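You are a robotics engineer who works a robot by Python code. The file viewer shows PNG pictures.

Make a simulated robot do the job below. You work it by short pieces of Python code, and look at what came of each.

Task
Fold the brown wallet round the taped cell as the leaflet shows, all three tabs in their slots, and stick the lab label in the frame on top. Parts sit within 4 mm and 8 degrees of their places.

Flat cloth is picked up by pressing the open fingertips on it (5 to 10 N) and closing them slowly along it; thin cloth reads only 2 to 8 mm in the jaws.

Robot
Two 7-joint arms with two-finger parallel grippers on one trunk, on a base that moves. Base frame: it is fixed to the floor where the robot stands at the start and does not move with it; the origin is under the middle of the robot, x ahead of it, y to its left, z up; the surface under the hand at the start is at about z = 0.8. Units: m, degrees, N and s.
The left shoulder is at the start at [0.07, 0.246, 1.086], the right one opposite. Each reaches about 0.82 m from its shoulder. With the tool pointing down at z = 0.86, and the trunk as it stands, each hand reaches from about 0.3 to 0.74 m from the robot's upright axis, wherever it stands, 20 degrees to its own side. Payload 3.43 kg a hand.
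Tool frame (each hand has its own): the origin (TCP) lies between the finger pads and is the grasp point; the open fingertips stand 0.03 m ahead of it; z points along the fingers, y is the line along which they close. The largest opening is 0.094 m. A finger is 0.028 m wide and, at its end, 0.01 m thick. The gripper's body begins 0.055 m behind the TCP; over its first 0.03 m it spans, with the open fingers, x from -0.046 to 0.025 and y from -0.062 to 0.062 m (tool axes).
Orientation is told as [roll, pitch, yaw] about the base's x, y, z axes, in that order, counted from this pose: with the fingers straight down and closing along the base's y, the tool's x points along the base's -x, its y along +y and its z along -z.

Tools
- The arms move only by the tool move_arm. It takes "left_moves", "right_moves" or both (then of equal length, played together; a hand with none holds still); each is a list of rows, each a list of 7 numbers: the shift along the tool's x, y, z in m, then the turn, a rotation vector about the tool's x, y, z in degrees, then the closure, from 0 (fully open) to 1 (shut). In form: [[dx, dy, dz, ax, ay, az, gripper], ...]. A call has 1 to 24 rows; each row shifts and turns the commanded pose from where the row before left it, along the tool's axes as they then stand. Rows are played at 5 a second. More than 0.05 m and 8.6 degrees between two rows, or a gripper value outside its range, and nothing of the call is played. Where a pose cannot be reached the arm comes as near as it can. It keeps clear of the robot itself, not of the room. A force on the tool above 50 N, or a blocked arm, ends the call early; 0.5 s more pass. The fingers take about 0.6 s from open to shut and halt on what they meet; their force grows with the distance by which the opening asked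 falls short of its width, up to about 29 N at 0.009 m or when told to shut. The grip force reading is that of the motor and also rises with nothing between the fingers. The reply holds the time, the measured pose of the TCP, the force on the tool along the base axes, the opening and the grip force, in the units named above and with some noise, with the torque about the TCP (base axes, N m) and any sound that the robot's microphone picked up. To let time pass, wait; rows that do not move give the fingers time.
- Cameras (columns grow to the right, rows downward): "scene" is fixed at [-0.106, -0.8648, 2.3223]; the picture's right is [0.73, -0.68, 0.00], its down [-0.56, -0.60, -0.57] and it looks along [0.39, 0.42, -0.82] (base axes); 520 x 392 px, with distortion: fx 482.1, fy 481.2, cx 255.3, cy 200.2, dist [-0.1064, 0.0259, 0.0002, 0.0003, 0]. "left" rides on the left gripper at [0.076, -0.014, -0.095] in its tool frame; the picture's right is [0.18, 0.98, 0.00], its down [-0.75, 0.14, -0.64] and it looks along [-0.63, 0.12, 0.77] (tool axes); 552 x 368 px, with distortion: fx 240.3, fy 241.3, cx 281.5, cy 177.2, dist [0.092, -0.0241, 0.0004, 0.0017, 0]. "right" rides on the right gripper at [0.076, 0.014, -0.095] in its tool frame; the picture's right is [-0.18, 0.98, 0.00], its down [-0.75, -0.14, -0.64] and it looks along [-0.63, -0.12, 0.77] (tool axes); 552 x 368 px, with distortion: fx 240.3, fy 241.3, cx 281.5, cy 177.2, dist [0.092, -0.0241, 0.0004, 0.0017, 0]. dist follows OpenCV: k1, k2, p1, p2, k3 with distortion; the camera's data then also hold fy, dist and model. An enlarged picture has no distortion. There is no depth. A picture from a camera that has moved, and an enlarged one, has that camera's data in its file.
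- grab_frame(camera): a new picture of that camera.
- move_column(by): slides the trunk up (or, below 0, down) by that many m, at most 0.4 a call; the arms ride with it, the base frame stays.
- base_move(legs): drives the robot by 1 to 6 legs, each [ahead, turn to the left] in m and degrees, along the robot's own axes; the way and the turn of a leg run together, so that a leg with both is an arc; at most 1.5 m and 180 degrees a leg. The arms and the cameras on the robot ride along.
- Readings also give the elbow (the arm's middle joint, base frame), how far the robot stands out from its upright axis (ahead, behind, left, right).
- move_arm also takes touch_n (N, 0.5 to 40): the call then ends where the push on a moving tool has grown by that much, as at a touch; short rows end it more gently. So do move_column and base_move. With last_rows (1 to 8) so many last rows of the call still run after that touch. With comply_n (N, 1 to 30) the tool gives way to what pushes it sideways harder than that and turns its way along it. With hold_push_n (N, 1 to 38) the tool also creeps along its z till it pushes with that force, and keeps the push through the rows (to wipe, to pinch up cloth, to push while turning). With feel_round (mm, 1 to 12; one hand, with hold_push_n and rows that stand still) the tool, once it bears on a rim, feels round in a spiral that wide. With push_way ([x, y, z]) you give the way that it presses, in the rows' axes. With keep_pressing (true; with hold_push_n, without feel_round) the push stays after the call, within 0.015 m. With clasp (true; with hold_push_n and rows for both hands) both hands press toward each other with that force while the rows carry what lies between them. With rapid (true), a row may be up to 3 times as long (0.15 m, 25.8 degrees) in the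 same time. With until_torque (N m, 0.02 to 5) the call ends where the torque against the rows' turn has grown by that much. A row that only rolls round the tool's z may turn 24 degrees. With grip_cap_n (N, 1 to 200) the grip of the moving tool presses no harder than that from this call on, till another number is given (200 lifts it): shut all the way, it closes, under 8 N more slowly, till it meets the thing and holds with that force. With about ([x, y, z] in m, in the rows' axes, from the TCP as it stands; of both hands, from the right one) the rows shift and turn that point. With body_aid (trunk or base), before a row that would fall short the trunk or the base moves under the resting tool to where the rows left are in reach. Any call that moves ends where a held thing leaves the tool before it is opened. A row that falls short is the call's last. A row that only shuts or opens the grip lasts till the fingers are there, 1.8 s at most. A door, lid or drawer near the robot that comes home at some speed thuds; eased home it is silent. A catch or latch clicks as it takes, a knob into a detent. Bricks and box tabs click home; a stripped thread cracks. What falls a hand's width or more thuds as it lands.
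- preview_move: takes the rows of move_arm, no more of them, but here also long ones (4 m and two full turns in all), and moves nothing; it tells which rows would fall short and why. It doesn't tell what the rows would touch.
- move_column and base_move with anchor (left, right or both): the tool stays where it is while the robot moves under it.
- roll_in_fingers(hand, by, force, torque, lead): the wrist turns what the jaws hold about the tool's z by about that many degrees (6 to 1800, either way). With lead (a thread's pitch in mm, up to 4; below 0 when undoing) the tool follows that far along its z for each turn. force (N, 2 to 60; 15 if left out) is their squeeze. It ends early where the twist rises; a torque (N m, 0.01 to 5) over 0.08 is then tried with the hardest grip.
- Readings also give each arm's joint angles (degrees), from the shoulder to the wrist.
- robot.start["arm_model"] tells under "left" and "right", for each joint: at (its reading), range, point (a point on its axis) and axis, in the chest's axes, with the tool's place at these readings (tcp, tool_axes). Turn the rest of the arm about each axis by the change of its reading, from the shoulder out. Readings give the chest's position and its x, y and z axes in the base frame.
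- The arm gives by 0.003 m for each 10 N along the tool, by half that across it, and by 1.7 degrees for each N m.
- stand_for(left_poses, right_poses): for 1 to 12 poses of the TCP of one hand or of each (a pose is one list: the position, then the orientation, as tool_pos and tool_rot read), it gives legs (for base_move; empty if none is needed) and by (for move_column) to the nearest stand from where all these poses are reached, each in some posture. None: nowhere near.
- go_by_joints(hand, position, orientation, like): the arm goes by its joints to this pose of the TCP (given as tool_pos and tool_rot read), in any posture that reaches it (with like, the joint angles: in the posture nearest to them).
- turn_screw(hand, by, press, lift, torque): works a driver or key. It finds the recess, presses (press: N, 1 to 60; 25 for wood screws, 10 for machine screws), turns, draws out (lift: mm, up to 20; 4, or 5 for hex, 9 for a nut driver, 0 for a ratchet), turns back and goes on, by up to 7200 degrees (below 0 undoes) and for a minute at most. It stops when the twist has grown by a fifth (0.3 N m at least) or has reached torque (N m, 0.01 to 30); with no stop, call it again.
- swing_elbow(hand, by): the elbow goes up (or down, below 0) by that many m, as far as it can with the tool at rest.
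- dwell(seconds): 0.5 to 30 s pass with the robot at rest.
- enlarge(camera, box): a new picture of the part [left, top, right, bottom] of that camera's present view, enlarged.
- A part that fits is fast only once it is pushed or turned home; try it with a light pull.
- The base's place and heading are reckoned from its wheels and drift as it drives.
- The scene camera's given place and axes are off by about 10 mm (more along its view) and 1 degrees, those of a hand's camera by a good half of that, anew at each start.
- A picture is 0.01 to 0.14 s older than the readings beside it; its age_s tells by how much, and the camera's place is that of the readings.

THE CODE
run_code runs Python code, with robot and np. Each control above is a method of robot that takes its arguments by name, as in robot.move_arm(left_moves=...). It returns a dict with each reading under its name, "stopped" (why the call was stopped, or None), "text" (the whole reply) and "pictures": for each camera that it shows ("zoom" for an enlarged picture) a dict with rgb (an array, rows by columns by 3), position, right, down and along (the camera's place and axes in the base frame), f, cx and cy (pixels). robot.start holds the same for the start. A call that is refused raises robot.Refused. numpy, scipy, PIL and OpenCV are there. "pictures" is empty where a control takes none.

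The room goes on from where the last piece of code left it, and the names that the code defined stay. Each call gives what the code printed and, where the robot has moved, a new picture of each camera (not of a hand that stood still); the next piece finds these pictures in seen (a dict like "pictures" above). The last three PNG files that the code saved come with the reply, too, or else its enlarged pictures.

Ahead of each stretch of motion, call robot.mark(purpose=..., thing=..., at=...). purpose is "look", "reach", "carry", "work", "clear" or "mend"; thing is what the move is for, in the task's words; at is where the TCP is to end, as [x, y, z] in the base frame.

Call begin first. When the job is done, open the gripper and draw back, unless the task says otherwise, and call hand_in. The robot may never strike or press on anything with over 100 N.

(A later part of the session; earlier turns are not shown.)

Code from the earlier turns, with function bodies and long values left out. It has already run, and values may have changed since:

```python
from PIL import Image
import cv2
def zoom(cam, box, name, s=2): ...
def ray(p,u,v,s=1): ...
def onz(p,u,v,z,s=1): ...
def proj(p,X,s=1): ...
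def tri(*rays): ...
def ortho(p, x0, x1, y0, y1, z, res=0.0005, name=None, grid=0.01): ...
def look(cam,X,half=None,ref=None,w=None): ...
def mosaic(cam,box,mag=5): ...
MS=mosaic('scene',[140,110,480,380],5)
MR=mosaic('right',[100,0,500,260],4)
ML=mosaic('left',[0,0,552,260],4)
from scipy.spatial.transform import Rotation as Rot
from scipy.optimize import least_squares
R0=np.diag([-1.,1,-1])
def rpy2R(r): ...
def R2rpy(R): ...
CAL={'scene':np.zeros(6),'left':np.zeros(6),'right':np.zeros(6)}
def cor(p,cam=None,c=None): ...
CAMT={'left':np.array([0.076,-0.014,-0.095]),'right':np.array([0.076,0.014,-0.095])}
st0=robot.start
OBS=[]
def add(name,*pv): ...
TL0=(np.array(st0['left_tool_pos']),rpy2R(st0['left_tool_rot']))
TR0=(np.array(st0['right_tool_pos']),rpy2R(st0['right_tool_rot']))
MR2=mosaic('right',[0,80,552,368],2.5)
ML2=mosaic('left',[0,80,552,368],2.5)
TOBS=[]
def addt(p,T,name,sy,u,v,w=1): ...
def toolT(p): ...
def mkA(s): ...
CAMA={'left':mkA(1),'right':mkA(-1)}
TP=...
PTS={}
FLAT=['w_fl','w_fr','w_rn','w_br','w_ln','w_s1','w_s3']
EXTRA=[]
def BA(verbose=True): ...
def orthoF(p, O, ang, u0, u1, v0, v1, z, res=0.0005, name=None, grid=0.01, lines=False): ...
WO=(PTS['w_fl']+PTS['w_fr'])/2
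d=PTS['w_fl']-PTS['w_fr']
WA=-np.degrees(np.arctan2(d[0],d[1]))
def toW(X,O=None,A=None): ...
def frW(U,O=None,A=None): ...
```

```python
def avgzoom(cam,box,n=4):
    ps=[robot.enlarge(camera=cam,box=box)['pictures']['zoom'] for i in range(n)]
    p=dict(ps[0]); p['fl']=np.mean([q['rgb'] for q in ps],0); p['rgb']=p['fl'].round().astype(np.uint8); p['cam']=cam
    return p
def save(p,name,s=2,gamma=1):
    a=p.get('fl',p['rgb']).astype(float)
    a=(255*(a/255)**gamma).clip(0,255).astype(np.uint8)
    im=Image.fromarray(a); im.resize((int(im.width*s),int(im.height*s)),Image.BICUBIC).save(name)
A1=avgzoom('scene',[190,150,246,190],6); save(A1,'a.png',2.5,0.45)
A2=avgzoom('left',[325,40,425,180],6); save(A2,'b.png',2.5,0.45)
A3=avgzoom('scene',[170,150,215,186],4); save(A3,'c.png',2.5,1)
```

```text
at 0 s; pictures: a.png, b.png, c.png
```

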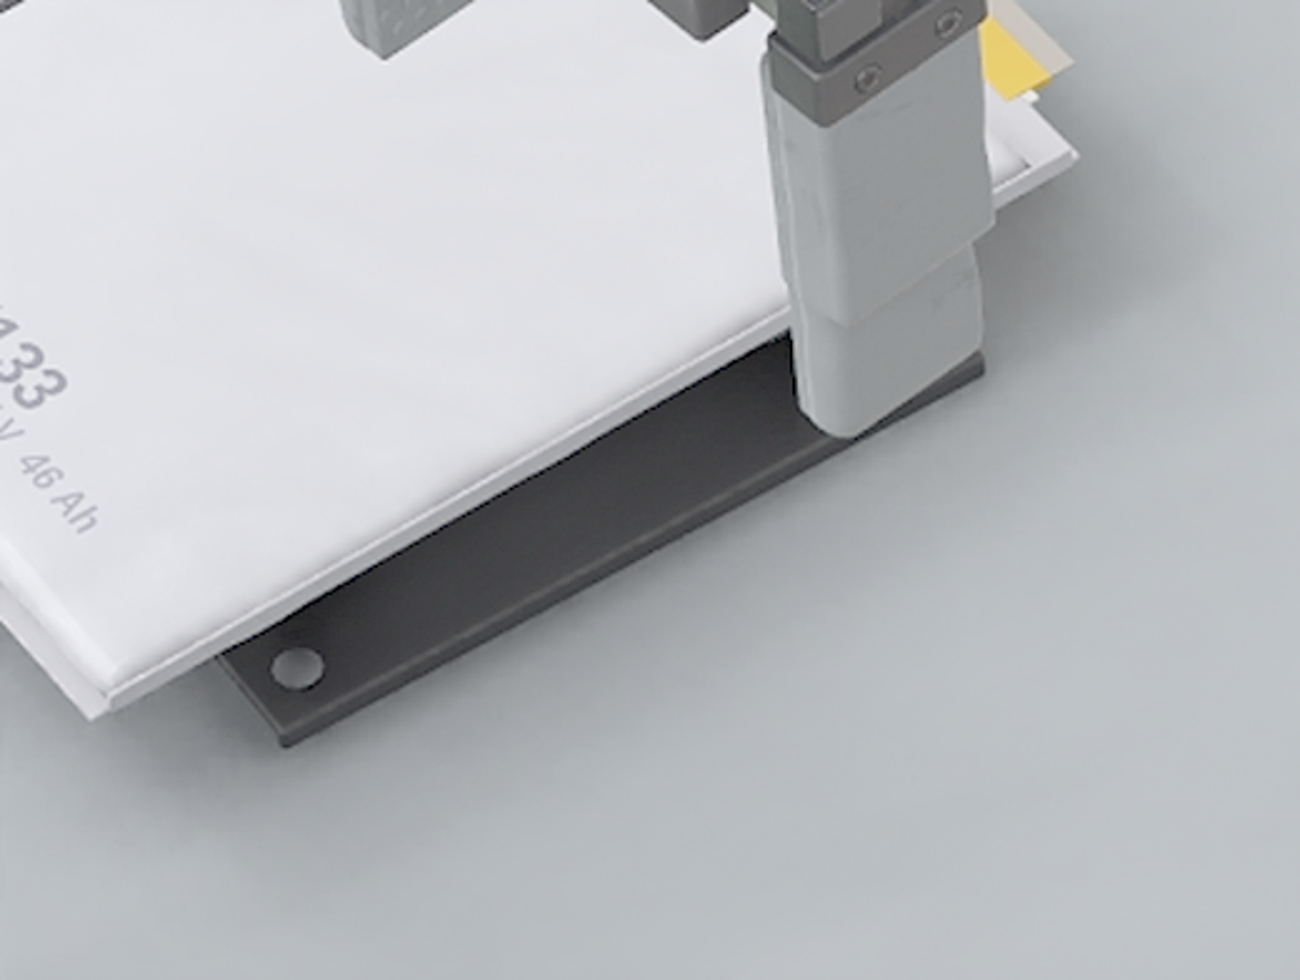

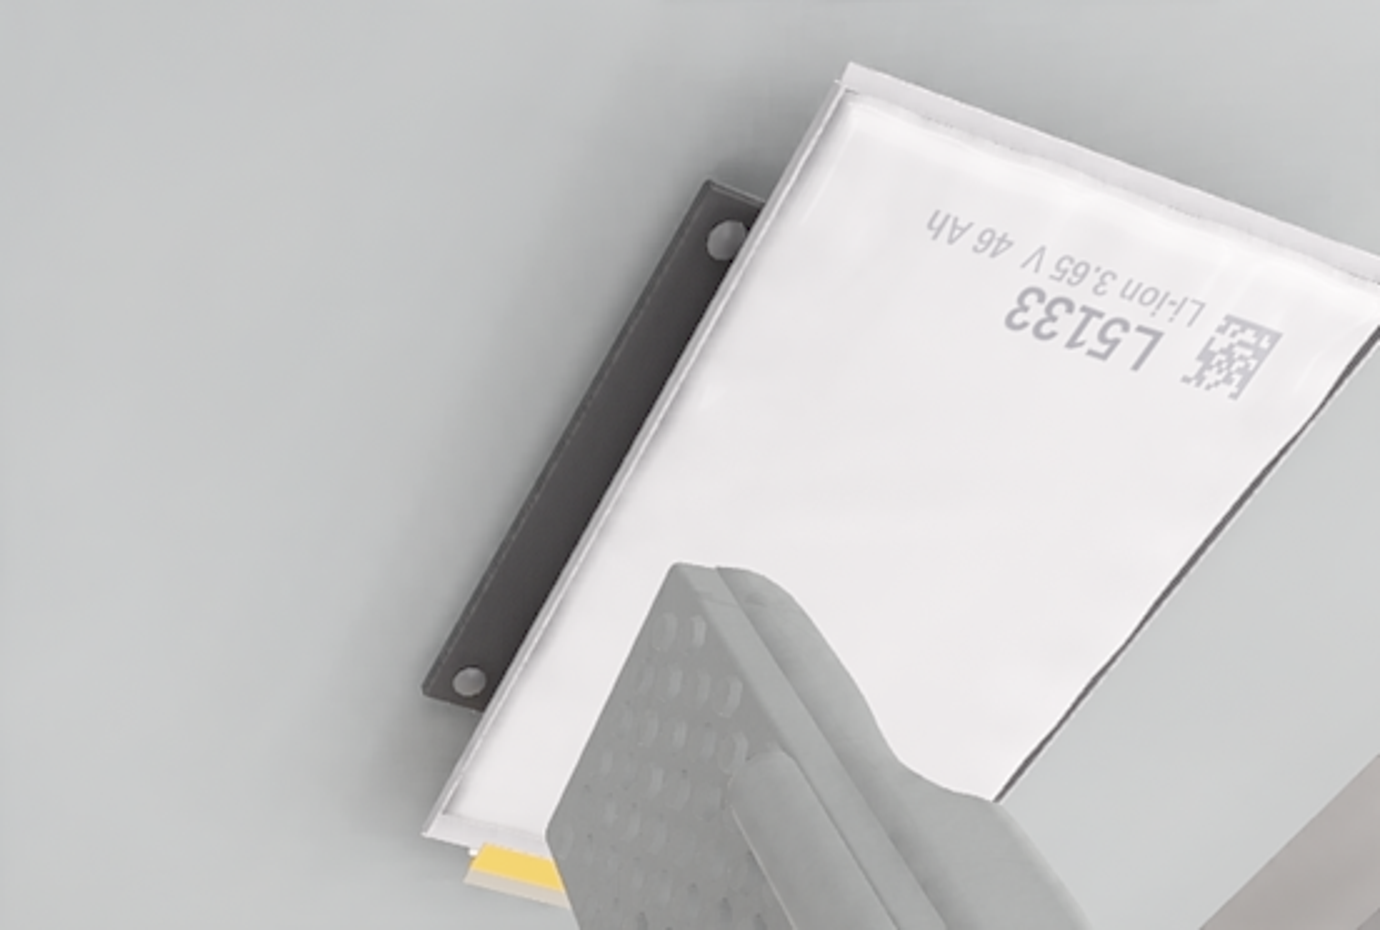

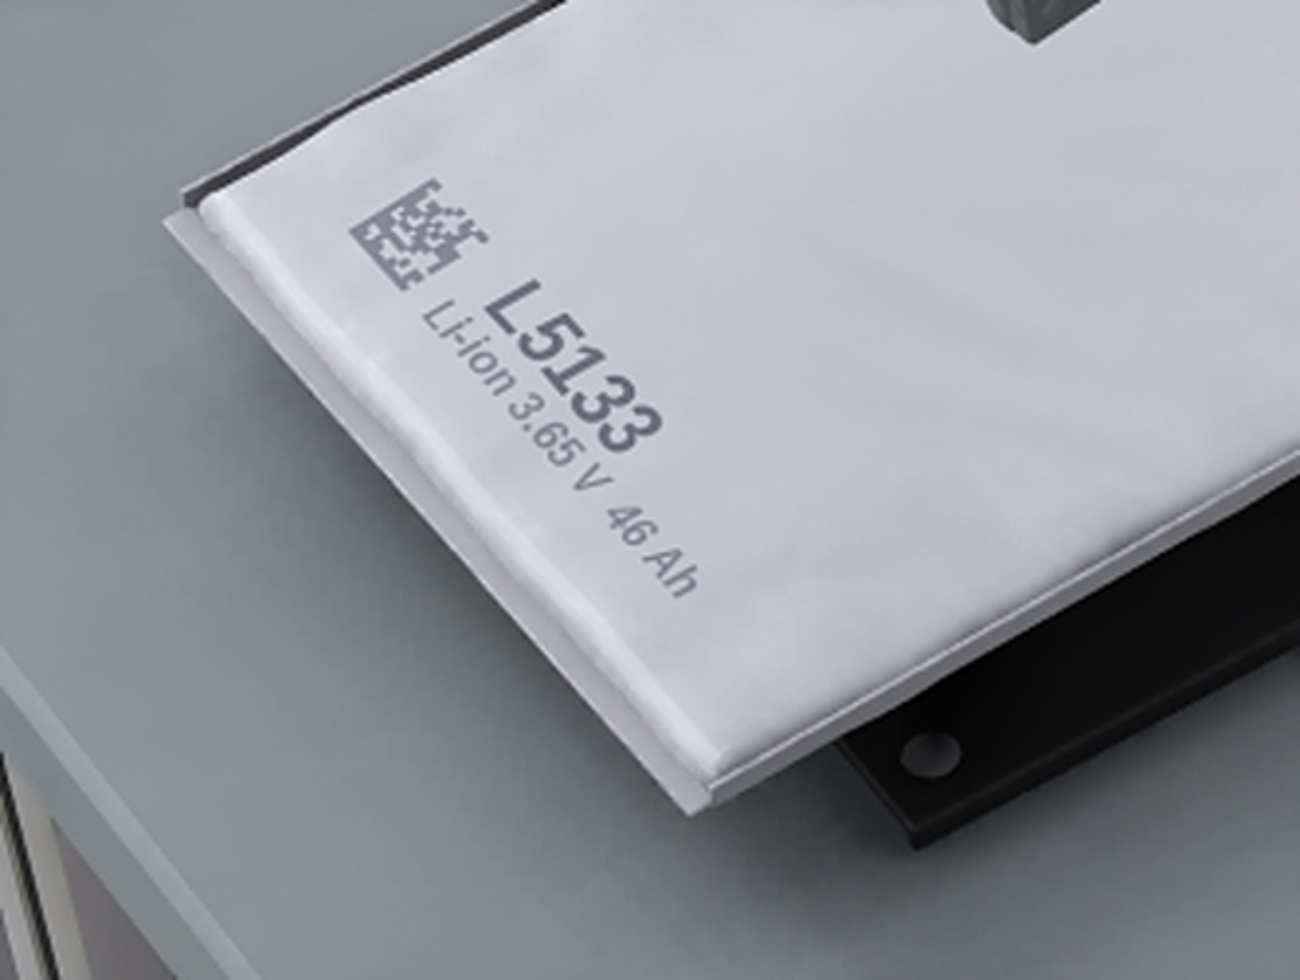

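```python
AM=st0['arm_model']
def FK(h,q):
    m=AM[h]; R=np.eye(3);t=np.zeros(3);pts=[]
    for i in range(7):
        p=np.array(m['point'][i]);a=np.array(m['axis'][i]);a=a/np.linalg.norm(a)
        pts.append(R@p+t)
        Ri=Rot.from_rotvec(a*np.radians(q[i]-m['at'][i])).as_matrix()
        t=t+R@(p-Ri@p);R=R@Ri
    return R@np.array(m['tcp'])+t,R@np.array(m['tool_axes']).T,pts
def IK(h,p,R,base,q0=None,n=12,seed=0):
    # base=(x,y,heading,chest z)
    Rb=Rot.from_euler('z',base[2],degrees=True).as_matrix()
    pc=Rb.T@(np.array(p)-[base[0],base[1],base[3]]);Rc=Rb.T@R
    lo,hi=np.array(AM[h]['range']).T; mid=(lo+hi)/2; rng=np.random.default_rng(seed); out=[]
    for k in range(n):
        qi=np.clip(q0 if (k==0 and q0 is not None) else rng.uniform(lo,hi),lo+1,hi-1)
        ref=mid if q0 is None else np.array(q0)
        def f(q):
            a,b,_=FK(h,q); return np.concatenate([(a-pc)*100,Rot.from_matrix(b@Rc.T).as_rotvec()*20,0.05*((q-mid)/(hi-lo)*2)**3,0.0003*(q-ref)])
        s=least_squares(f,qi,bounds=(lo,hi),max_nfev=80)
        if np.linalg.norm(s.fun[:6])<0.1: out.append((round(s.cost,4),s.x.round(0),FK(h,s.x)[2][3].round(2)))
    out.sort(key=lambda o:o[0]); res=[]
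    for o in out:
        if all(np.abs(o[1]-r[1]).max()>25 for r in res): res.append(o)
    return res
def Rz(a): return Rot.from_euler('z',a,degrees=True).as_matrix()
def Rside(head,tilt,yup=1):
    # fingers point along heading (base deg), tilted down by tilt; closing in the vertical plane
    z=np.array([np.cos(np.radians(tilt)),0,-np.sin(np.radians(tilt))]); y=yup*np.array([np.sin(np.radians(tilt)),0,np.cos(np.radians(tilt))])
    return Rz(head)@np.stack([np.cross(y,z),y,z],1)
def row(T0,T1,g):
    return list(map(float,np.concatenate([T0[1].T@(T1[0]-T0[0]),np.degrees(Rot.from_matrix(T0[1].T@T1[1]).as_rotvec()),[g]])))
pk=frW([0.025,0.645,0.840])
for hd in (10,20,30):
  for yup in (1,-1):
    print(hd,yup,IK('right',pk,Rside(WA+1,12,yup),(0,0,hd,1.086),n=8))
print(robot.stand_for(right_poses=[list(pk)+list(R2rpy(Rside(WA+1,12,1)))])['text'])
print(robot.stand_for(right_poses=[list(pk)+list(R2rpy(Rside(WA+1,12,-1)))])['text'])
```

```text
10 1 []
10 -1 []
20 1 [(np.float64(0.0023), array([ 69., -18.,  78.,  49., -36., 114., -19.]), array([ 0.32, -0.13, -0.1 ])), (np.float64(0.0039), array([  81.,  -23.,   56.,   49., -116., -110., -116.]), array([ 0.32, -0.11, -0.06]))]
20 -1 [(np.float64(0.0041), array([ 61., -17.,  91.,  49., -52., 112., 155.]), array([ 0.3 , -0.13, -0.13]))]
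30 1 [(np.float64(0.0018), array([ 77.,  -3.,  70.,  66., -32., 127., -19.]), array([ 0.35, -0.2 , -0.08])), (np.float64(0.0023), array([ 50.,  -3., 108.,  66., -74., 121., -39.]), array([ 0.3 , -0.2 , -0.18])), (np.float64(0.0028), array([  92.,  -12.,   48.,   66., -100., -116., -101.]), array([ 0.35, -0.16, -0.01]))]
30 -1 [(np.float64(0.0035), array([ 59.,  -1.,  95.,  66., -61., 127., 146.]), array([ 0.32, -0.21, -0.15])), (np.float64(0.0044), array([  99.,  -20.,   35.,   66.,   23.,  107., -168.]), array([ 0.34, -0.13,  0.02]))]
legs: [[0.0, 63.4], [0.1677, 0.0], [0.0, -63.4]]
by: 0.0
legs: [[0.0, 63.4], [0.1677, 0.0], [0.0, -63.4]]
by: 0.0
at 0 s; pictures: scene
```

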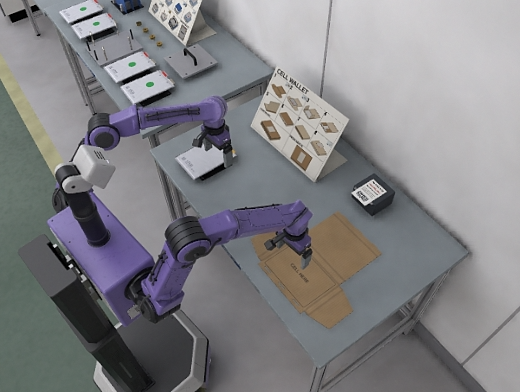

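```python
B1=avgzoom('scene',[255,195,325,275],2); B2=avgzoom('scene',[185,90,245,172],2)
def overlay(p,name,pts=(),polys=(),s=2.5,gamma=1):
    a=(255*(p['rgb']/255.)**gamma).astype(np.uint8)
    im=cv2.resize(a,None,fx=s,fy=s,interpolation=cv2.INTER_CUBIC); q=cor(p)
    for X in pts:
        u,v=proj(q,X,s)[0]; cv2.circle(im,(int(round(u)),int(round(v))),3,(255,0,0),1)
    for pl in polys:
        uv=proj(q,np.array(pl),s); cv2.polylines(im,[np.round(uv*16).astype(np.int32)],True,(0,255,0),1,cv2.LINE_AA,4)
    Image.fromarray(im).save(name)
def ring(c,a,r):
    a=np.array(a)/np.linalg.norm(a); e=np.cross(a,[0.3,0.5,0.8]);e/=np.linalg.norm(e);g=np.cross(a,e)
    return [c+r*(np.cos(t)*e+np.sin(t)*g) for t in np.linspace(0,2*np.pi,30)]
for B,h,M,nm in ((B1,'right',MR,'a.png'),(B2,'left',ML,'b.png')):
    T=toolT(M); w=T[0]+T[1]@[0,0,-0.19]; a6=np.array(AM[h]['axis'][5]); a5=np.array(AM[h]['axis'][4])
    polys=[[T[0]+T[1]@[x,y,-0.055] for x,y in ((0.025,0.048),(0.025,-0.048),(-0.025,-0.048),(-0.025,0.048))],ring(T[0]+T[1]@[0,0,-0.135],[0,0,1],0.04),[w-0.06*a6,w+0.06*a6],[w-0.1*a5,w+0.1*a5],ring(w,w-B['position'],0.05)]
    overlay(B,nm,[w],polys,3,0.7)
```

```text
at 0 s; pictures: a.png, b.png
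```

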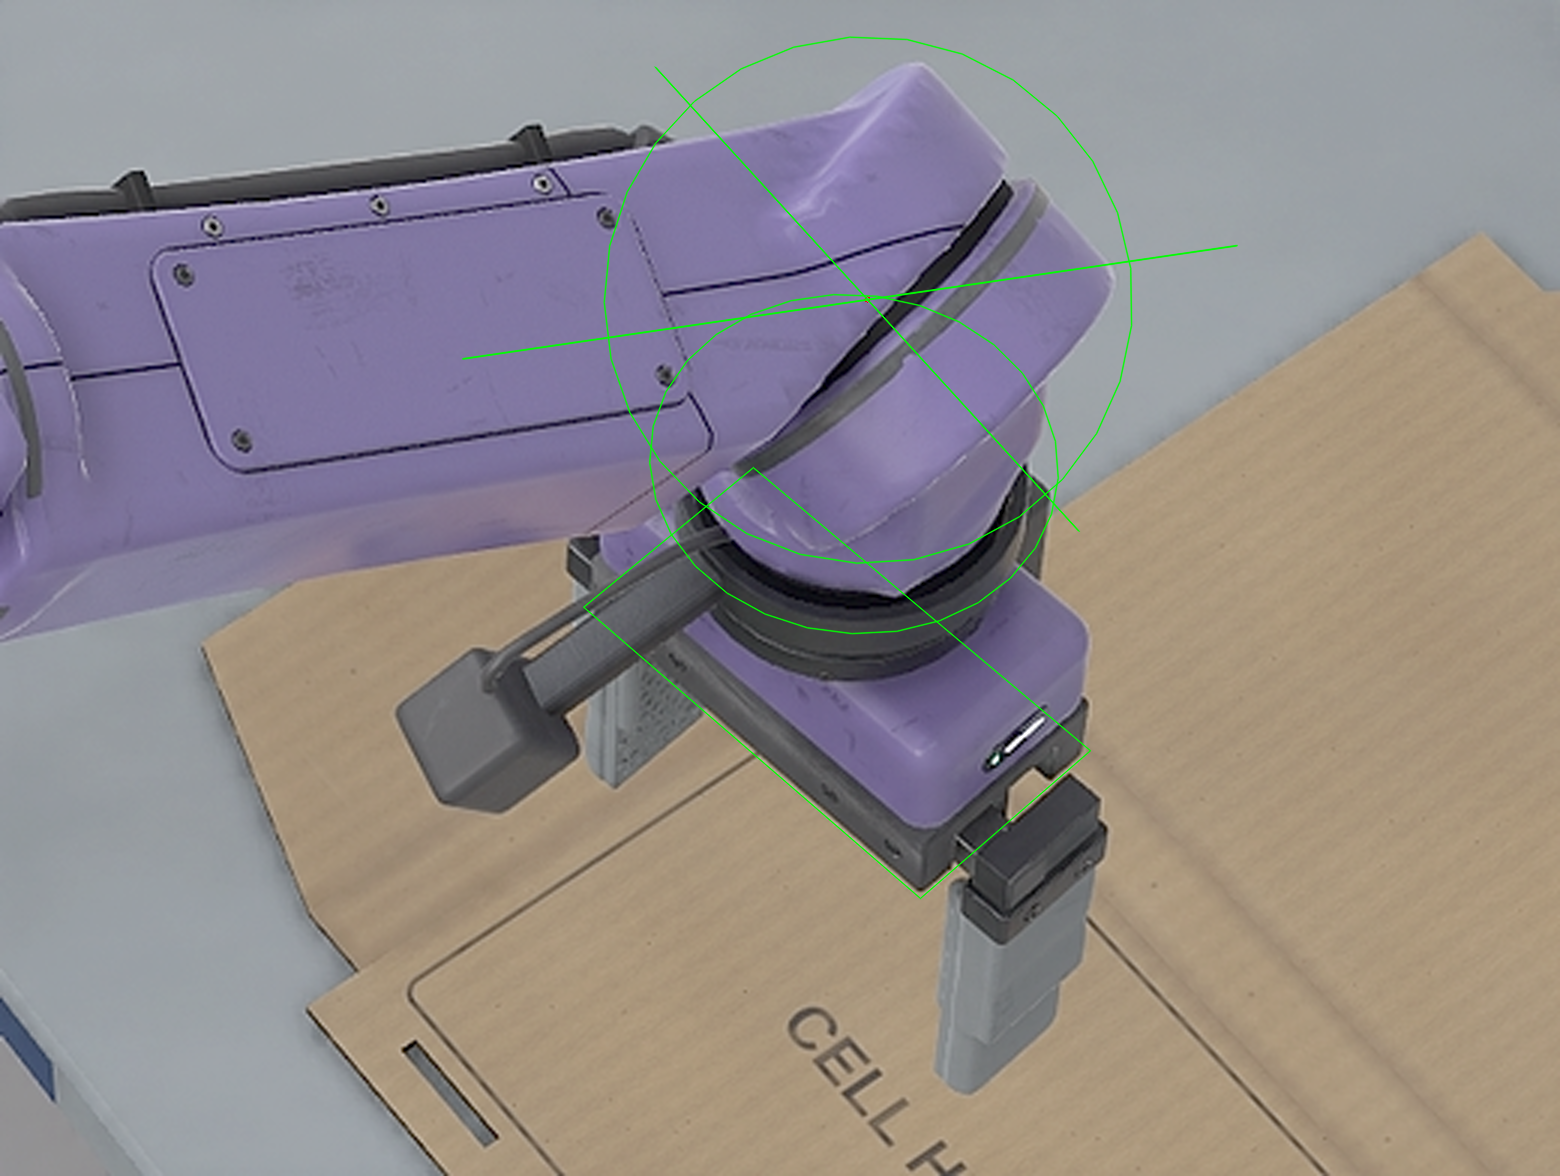

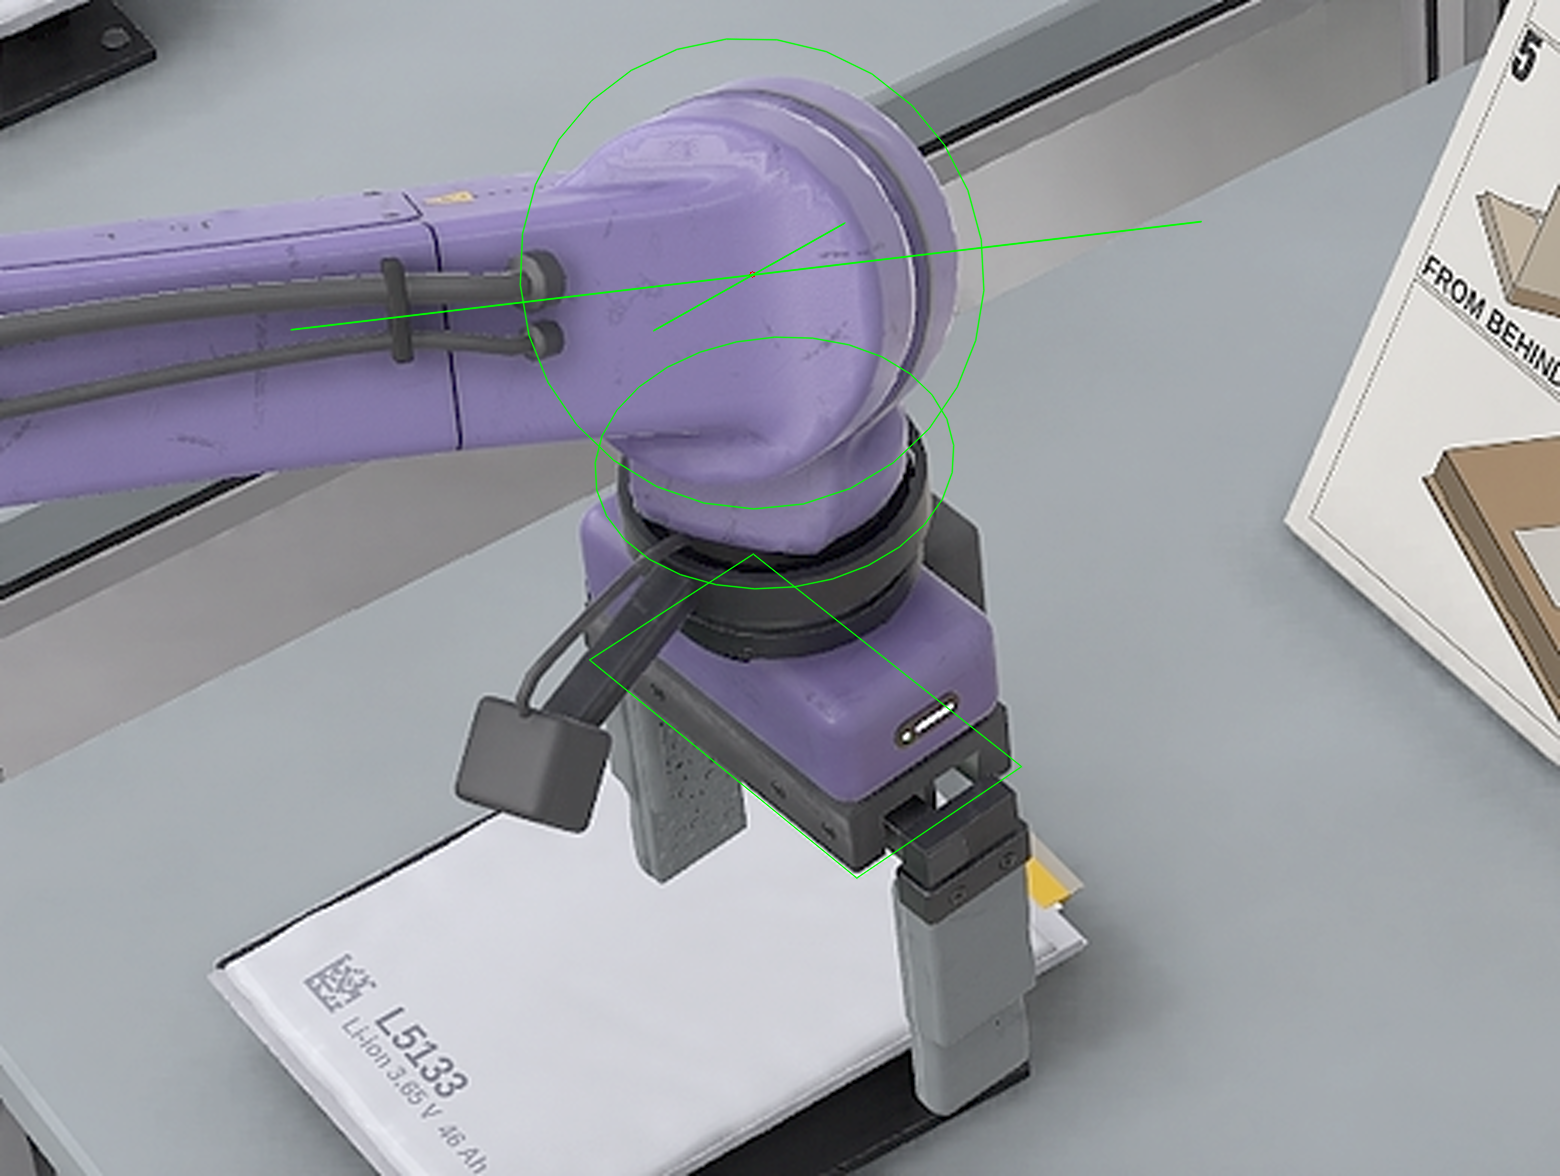

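```python
from scipy.interpolate import PchipInterpolator, CubicSpline
from scipy.spatial.transform import Slerp, RotationSpline
q=cor(ML)
for uv in ((1625,14),(2075,238),(1645,14),(2076,222)): print(toW(onz(q,*uv,0.80)))
def Rdown(yaw,roll=0,pitch=0): return rpy2R([roll,pitch,yaw])
tests={'place':('right',[0.095,-0.10,0.845],Rside(WA+90,9)),'place2':('right',[0.095,-0.12,0.85],Rside(WA+90,55)),
 'rflap':('right',[0.095,-0.18,0.84],Rdown(WA,10)),'rflap2':('right',[0.095,-0.03,0.86],Rdown(WA,0)),
 'lflap':('left',[0.095,0.18,0.84],Rdown(WA,-10)),'lflap2':('left',[0.095,0.0,0.86],Rdown(WA,0)),
 'lidL':('left',[0.35,0.03,0.84],Rside(WA,80)),'lidR':('right',[0.35,-0.03,0.84],Rside(WA,80,-1)),
 'labL':('left',[0.44,0.08,0.87],Rside(WA,5)),'labL2':('left',[0.0,0.0,0.86],Rside(WA,12)),
 'labR':('right',[0.44,0.08,0.87],Rside(WA,5,-1)),'labR2':('right',[0.0,0.0,0.86],Rside(WA,12,-1))}
for bw in ((-0.33,0.10,-12),(-0.32,0.02,0)):
    b=frW([bw[0],bw[1],0]); print('base',bw,b)
    for k,(h,p,R) in tests.items():
        print('  ',k,[(o[1].astype(int).tolist(),o[2].tolist()) for o in IK(h,frW(p),R,(b[0],b[1],bw[2]+WA,1.086),n=5)][:2])
```

```text
[-0.0446  0.5847  0.8   ]
[-0.0382  0.8073  0.8   ]
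[-0.0468  0.5915  0.8   ]
[-0.0428  0.8019  0.8   ]
base (-0.33, 0.1, -12) [ 0.1316 -0.2128  0.    ]
   place [([114, 12, 3, 92, -147, 100, 82], [0.34, -0.31, 0.09])]
   place2 [([137, -7, -3, 107, -141, 63, 110], [0.29, -0.21, 0.19]), ([123, 40, 35, 107, 141, 48, 172], [0.28, -0.42, 0.11])]
   rflap [([134, 27, 23, 108, -28, -48, 33], [0.28, -0.37, 0.16]), ([139, 14, 13, 108, 154, 41, 172], [0.28, -0.31, 0.19])]
   rflap2 [([121, 16, 51, 105, -45, -67, 77], [0.32, -0.3, 0.13]), ([52, 19, 124, 105, -8, 153, 171], [0.3, -0.32, -0.16])]
   lflap [([142, 28, 21, 128, -47, -36, 73], [0.25, 0.37, 0.19])]
   lflap2 [([117, 10, 57, 100, -45, -71, 107], [0.33, 0.27, 0.12])]
   lidL [([96, 0, 57, 39, -45, -80, -20], [0.36, 0.22, 0.01]), ([89, 3, 76, 39, 67, 88, 113], [0.36, 0.23, -0.01])]
   lidR []
   labL [([96, 7, 39, 65, -7, 71, -155], [0.36, 0.26, 0.01]), ([57, 18, 109, 65, -47, 64, 167], [0.31, 0.31, -0.14])]
   labL2 [([6, 6, 102, 117, -113, 119, 118], [0.1, 0.25, -0.29])]
   labR []
   labR2 [([24, 38, 91, 140, -83, 102, 136], [0.17, -0.4, -0.22]), ([120, -22, 39, 140, -20, 135, -152], [0.31, -0.12, 0.11])]
base (-0.32, 0.02, 0) [ 0.1321 -0.2934  0.    ]
   place [([119, 26, 5, 110, -139, 81, 81], [0.31, -0.37, 0.1])]
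   place2 [([144, -2, -1, 122, -129, 50, 110], [0.26, -0.23, 0.22]), ([139, 36, 17, 122, 164, 29, 172], [0.25, -0.41, 0.16])]
   rflap [([146, 22, 12, 123, -25, -33, 36], [0.25, -0.35, 0.21])]
   rflap2 [([129, 14, 45, 112, -43, -59, 87], [0.3, -0.3, 0.16])]
   lflap [([138, 30, 25, 123, -44, -42, 61], [0.26, 0.38, 0.17])]
   lflap2 [([121, 6, 55, 103, -43, -67, 96], [0.33, 0.25, 0.14])]
   lidL [([93, -8, 60, 31, -45, -82, -29], [0.35, 0.18, -0.0]), ([88, -6, 78, 31, 67, 88, 102], [0.35, 0.19, -0.02])]
   lidR [([98, -1, 54, 43, -42, -77, -30], [0.36, -0.22, 0.02]), ([90, 3, 76, 43, 68, 87, 105], [0.36, -0.23, -0.01])]
   labL [([94, 1, 41, 60, -11, 62, -151], [0.36, 0.23, -0.0]), ([55, 11, 113, 60, -48, 51, 168], [0.31, 0.27, -0.15])]
   labL2 [([8, 17, 97, 127, -104, 112, 122], [0.11, 0.3, -0.28])]
   labR [([82, -21, 39, 28, 5, 53, -159], [0.33, -0.13, -0.06])]
   labR2 [([9, 26, 97, 134, -102, 113, 124], [0.12, -0.34, -0.27]), ([113, -23, 47, 134, -21, 154, -169], [0.32, -0.11, 0.08])]
at 0 s; pictures: none, as the robot has not moved
```

```python
ST=st0
CMD={'left':(toolT(ML)[0].copy(),R0.copy()),'right':(toolT(MR)[0].copy(),R0.copy())}
GR={'left':0.,'right':0.}
def meas(h,r=None):
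    r=r or ST; return (np.array(r[h+'_tool_pos']),rpy2R(r[h+'_tool_rot']))
def gw(w): return float(np.clip(1-w/0.094,0,1))
def dense(T0,wps,g0,smooth=True,n=400):
    Ps=np.array([T0[0]]+[w[0] for w in wps]); Rs=Rot.from_matrix([T0[1]]+[w[1] for w in wps])
    G=[g0]
    for w in wps: G.append(w[2] if len(w)>2 and w[2] is not None else G[-1])
    d=np.maximum(np.linalg.norm(np.diff(Ps,axis=0),axis=1)/0.05,np.degrees((Rs[:-1].inv()*Rs[1:]).magnitude())/8.6)+1e-4
    t=np.r_[0,np.cumsum(d)]; tt=np.linspace(0,t[-1],n)
    if smooth and len(t)>2: PP=PchipInterpolator(t,Ps)(tt)
    else: PP=np.stack([np.interp(tt,t,Ps[:,i]) for i in range(3)],1)
    RR=Slerp(t,Rs)(np.clip(tt,0,t[-1]))
    return PP,RR,np.interp(tt,t,G)
def sample(T0,wps,g0,v=0.04,w=8.0,N=None,smooth=True,ease=True):
    PP,RR,GG=dense(T0,wps,g0,smooth)
    c=np.r_[0,np.cumsum(np.maximum(np.linalg.norm(np.diff(PP,axis=0),axis=1)/v,np.degrees((RR[:-1].inv()*RR[1:]).magnitude())/w)+1e-9)]
    def prof(N):
        s=np.ones(N)
        if ease and N>=3: s[0]=s[-1]=0.45
        if ease and N>=7: s[0]=s[-1]=0.35; s[1]=s[-2]=0.75
        return s
    if N is None:
        N=1
        while prof(N).sum()<c[-1]-1e-6: N+=1
    s=np.cumsum(prof(N)); s=s/s[-1]*c[-1]
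    k=np.interp(s,c,np.arange(len(c)))
    sl=Slerp(np.arange(len(c)),RR)
    return [(np.array([np.interp(x,np.arange(len(c)),PP[:,i]) for i in range(3)]),sl(x).as_matrix(),float(np.interp(x,np.arange(len(c)),GG))) for x in k]
def rows_of(T0,poses):
    out=[];T=T0
    for p in poses: out.append(row(T,p,float(np.clip(p[2],0,1)))); T=p
    return out
def show(r,hs=('left','right')):
    print('t',r.get('clock'),'stopped:',r['stopped'],'base',r.get('robot x, y, heading'),'chest z',r.get('chest position',[0,0,0])[2])
    for h in hs:
        T=meas(h,r)
        print(' ',h,'W',toW(T[0]),'err mm',((T[0]-CMD[h][0])*1000).round(1),'deg',np.degrees(Rot.from_matrix(T[1]@CMD[h][1].T).as_rotvec()).round(1),'F(W)',(Rz(-WA)@np.array(r[h+'_contact_force'])).round(1),'M(W)',(Rz(-WA)@np.array(r[h+'_torque'])).round(2),'w',r[h+'_gripper_width'],'g',r[h+'_grasp_force'],'q',np.round(r[h+'_joint angles']).astype(int).tolist(),'elb',np.round(r[h+'_elbow'],2))
    known=('clock','left_','right_','trunk','robot x','stands','chest')
    for l in r['text'].split('\n'):
        if l.strip() and not l.startswith(known): print('  >',l)
def play(L=None,R=None,quiet=False,**kw):
    global ST
    n=len(L or R); hs=[h for h,x in (('left',L),('right',R)) if x]
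    nb=int(np.ceil(n/24)); edges=np.linspace(0,n,nb+1).round().astype(int)
    for a,b in zip(edges[:-1],edges[1:]):
        args={}
        if L: args['left_moves']=rows_of(CMD['left'],L[a:b])
        if R: args['right_moves']=rows_of(CMD['right'],R[a:b])
        r=robot.move_arm(**args,**kw); ST=r
        for h,x in (('left',L),('right',R)):
            if x:
                CMD[h]=(x[b-1][0].copy(),x[b-1][1].copy()); GR[h]=x[b-1][2]
                if r['stopped'] or 'hold_push_n' in kw or 'comply_n' in kw: CMD[h]=meas(h,r)
        if r['stopped']: break
    if not quiet: show(r,hs)
    return r
def plan(h,wps,**k): return sample(CMD[h],wps,GR[h],**k)
def prev(h,poses):
    r=robot.preview_move(**{h+'_moves':rows_of(CMD[h],poses)}); print(len(poses),'rows:',r['text'])
    return r
CA=WA+0.6  # cell heading
def unturn(T,a): return (Rz(-a)@T[0],Rz(-a)@T[1])+tuple(T[2:])
pre=(frW([-0.085,0.645,0.855]),Rside(CA,12,1),gw(0.04)); fin=(frW([0.025,0.645,0.838]),Rside(CA,6,1),gw(0.04))
for a in (24,28,32):
    ps=plan('right',[unturn(pre,a)]); r=prev('right',ps+[unturn(fin,a)])
print(r.keys())
```

```text
20 rows: every row is in reach
20 rows: every row is in reach
21 rows: every row is in reach
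dict_keys(['stopped', 'text', 'every row is in reach', 'pictures'])
at 0 s; pictures: scene
```

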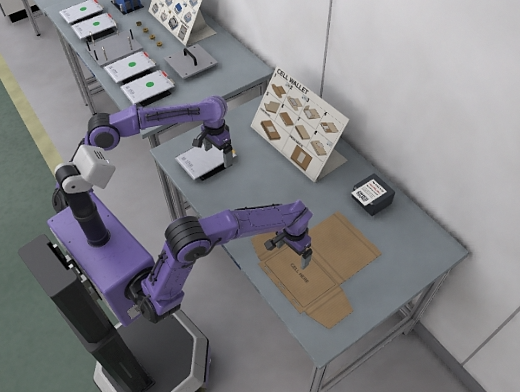

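```python
def mark(purpose,thing,at): robot.mark(purpose=purpose,thing=thing,at=[float(x) for x in at])
def resync():
    for h in ('left','right'):
        Ts=[]
        for i in range(3):
            p=dict(robot.grab_frame(camera=h)['pictures'][h]);p['cam']=h;Ts.append(toolT(p))
        CMD[h]=(np.mean([t[0] for t in Ts],0),Rot.from_matrix([t[1] for t in Ts]).mean().as_matrix())
mark('reach','taped cell',fin[0])
ST=robot.base_move(legs=[[0.0,25.0]])
resync(); show(ST)
```

```text
t 2.1 stopped: None base [0.0013, -0.0041, 25.3] chest z 1.0859
  left W [-0.0524  0.6209  1.1245] err mm [-0.5 -1.2  0. ] deg [ 0.2 -0.  -0.1] F(W) [-0.2 -0.5 -0.8] M(W) [-0.02 -0.    0.03] w 0.0937 g 0.1 q [148, -6, 28, 64, 22, -102, 60] elb [0.13 0.29 1.32]
  right W [0.1205 0.2388 1.0373] err mm [-0.7 -1.   0.2] deg [ 0.  -0.  -0.1] F(W) [-0.3  0.1 -0.4] M(W) [-0.    0.01 -0.01] w 0.0939 g 0.0 q [163, 8, -14, 98, 16, -74, 7] elb [ 0.29 -0.19  1.35]
at 2 s; pictures: scene, right, left
```

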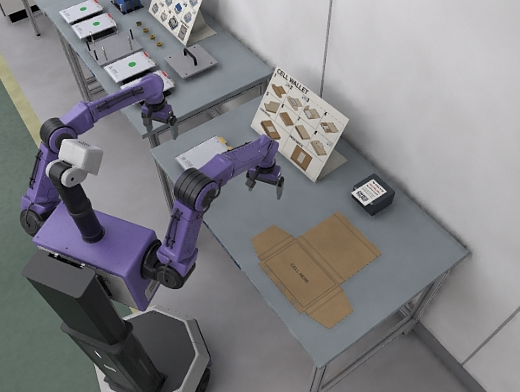

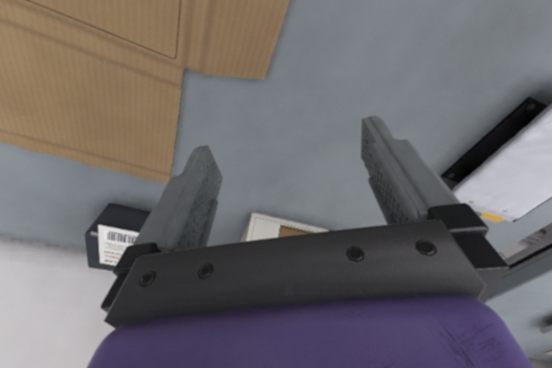

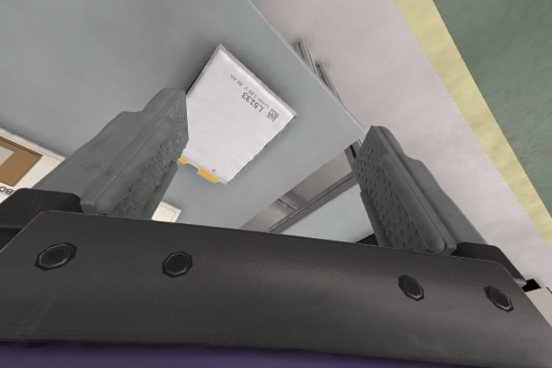

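```python
L1=mosaic('left',[160,20,380,230],4); R1=mosaic('right',[414,80,552,250],5); R1b=mosaic('right',[60,0,340,280],4)
save(L1,'a.png',1);save(R1,'b.png',1.5,0.55);save(R1b,'c.png',1)
```

```text
at 2 s; pictures: a.png, b.png, c.png
```

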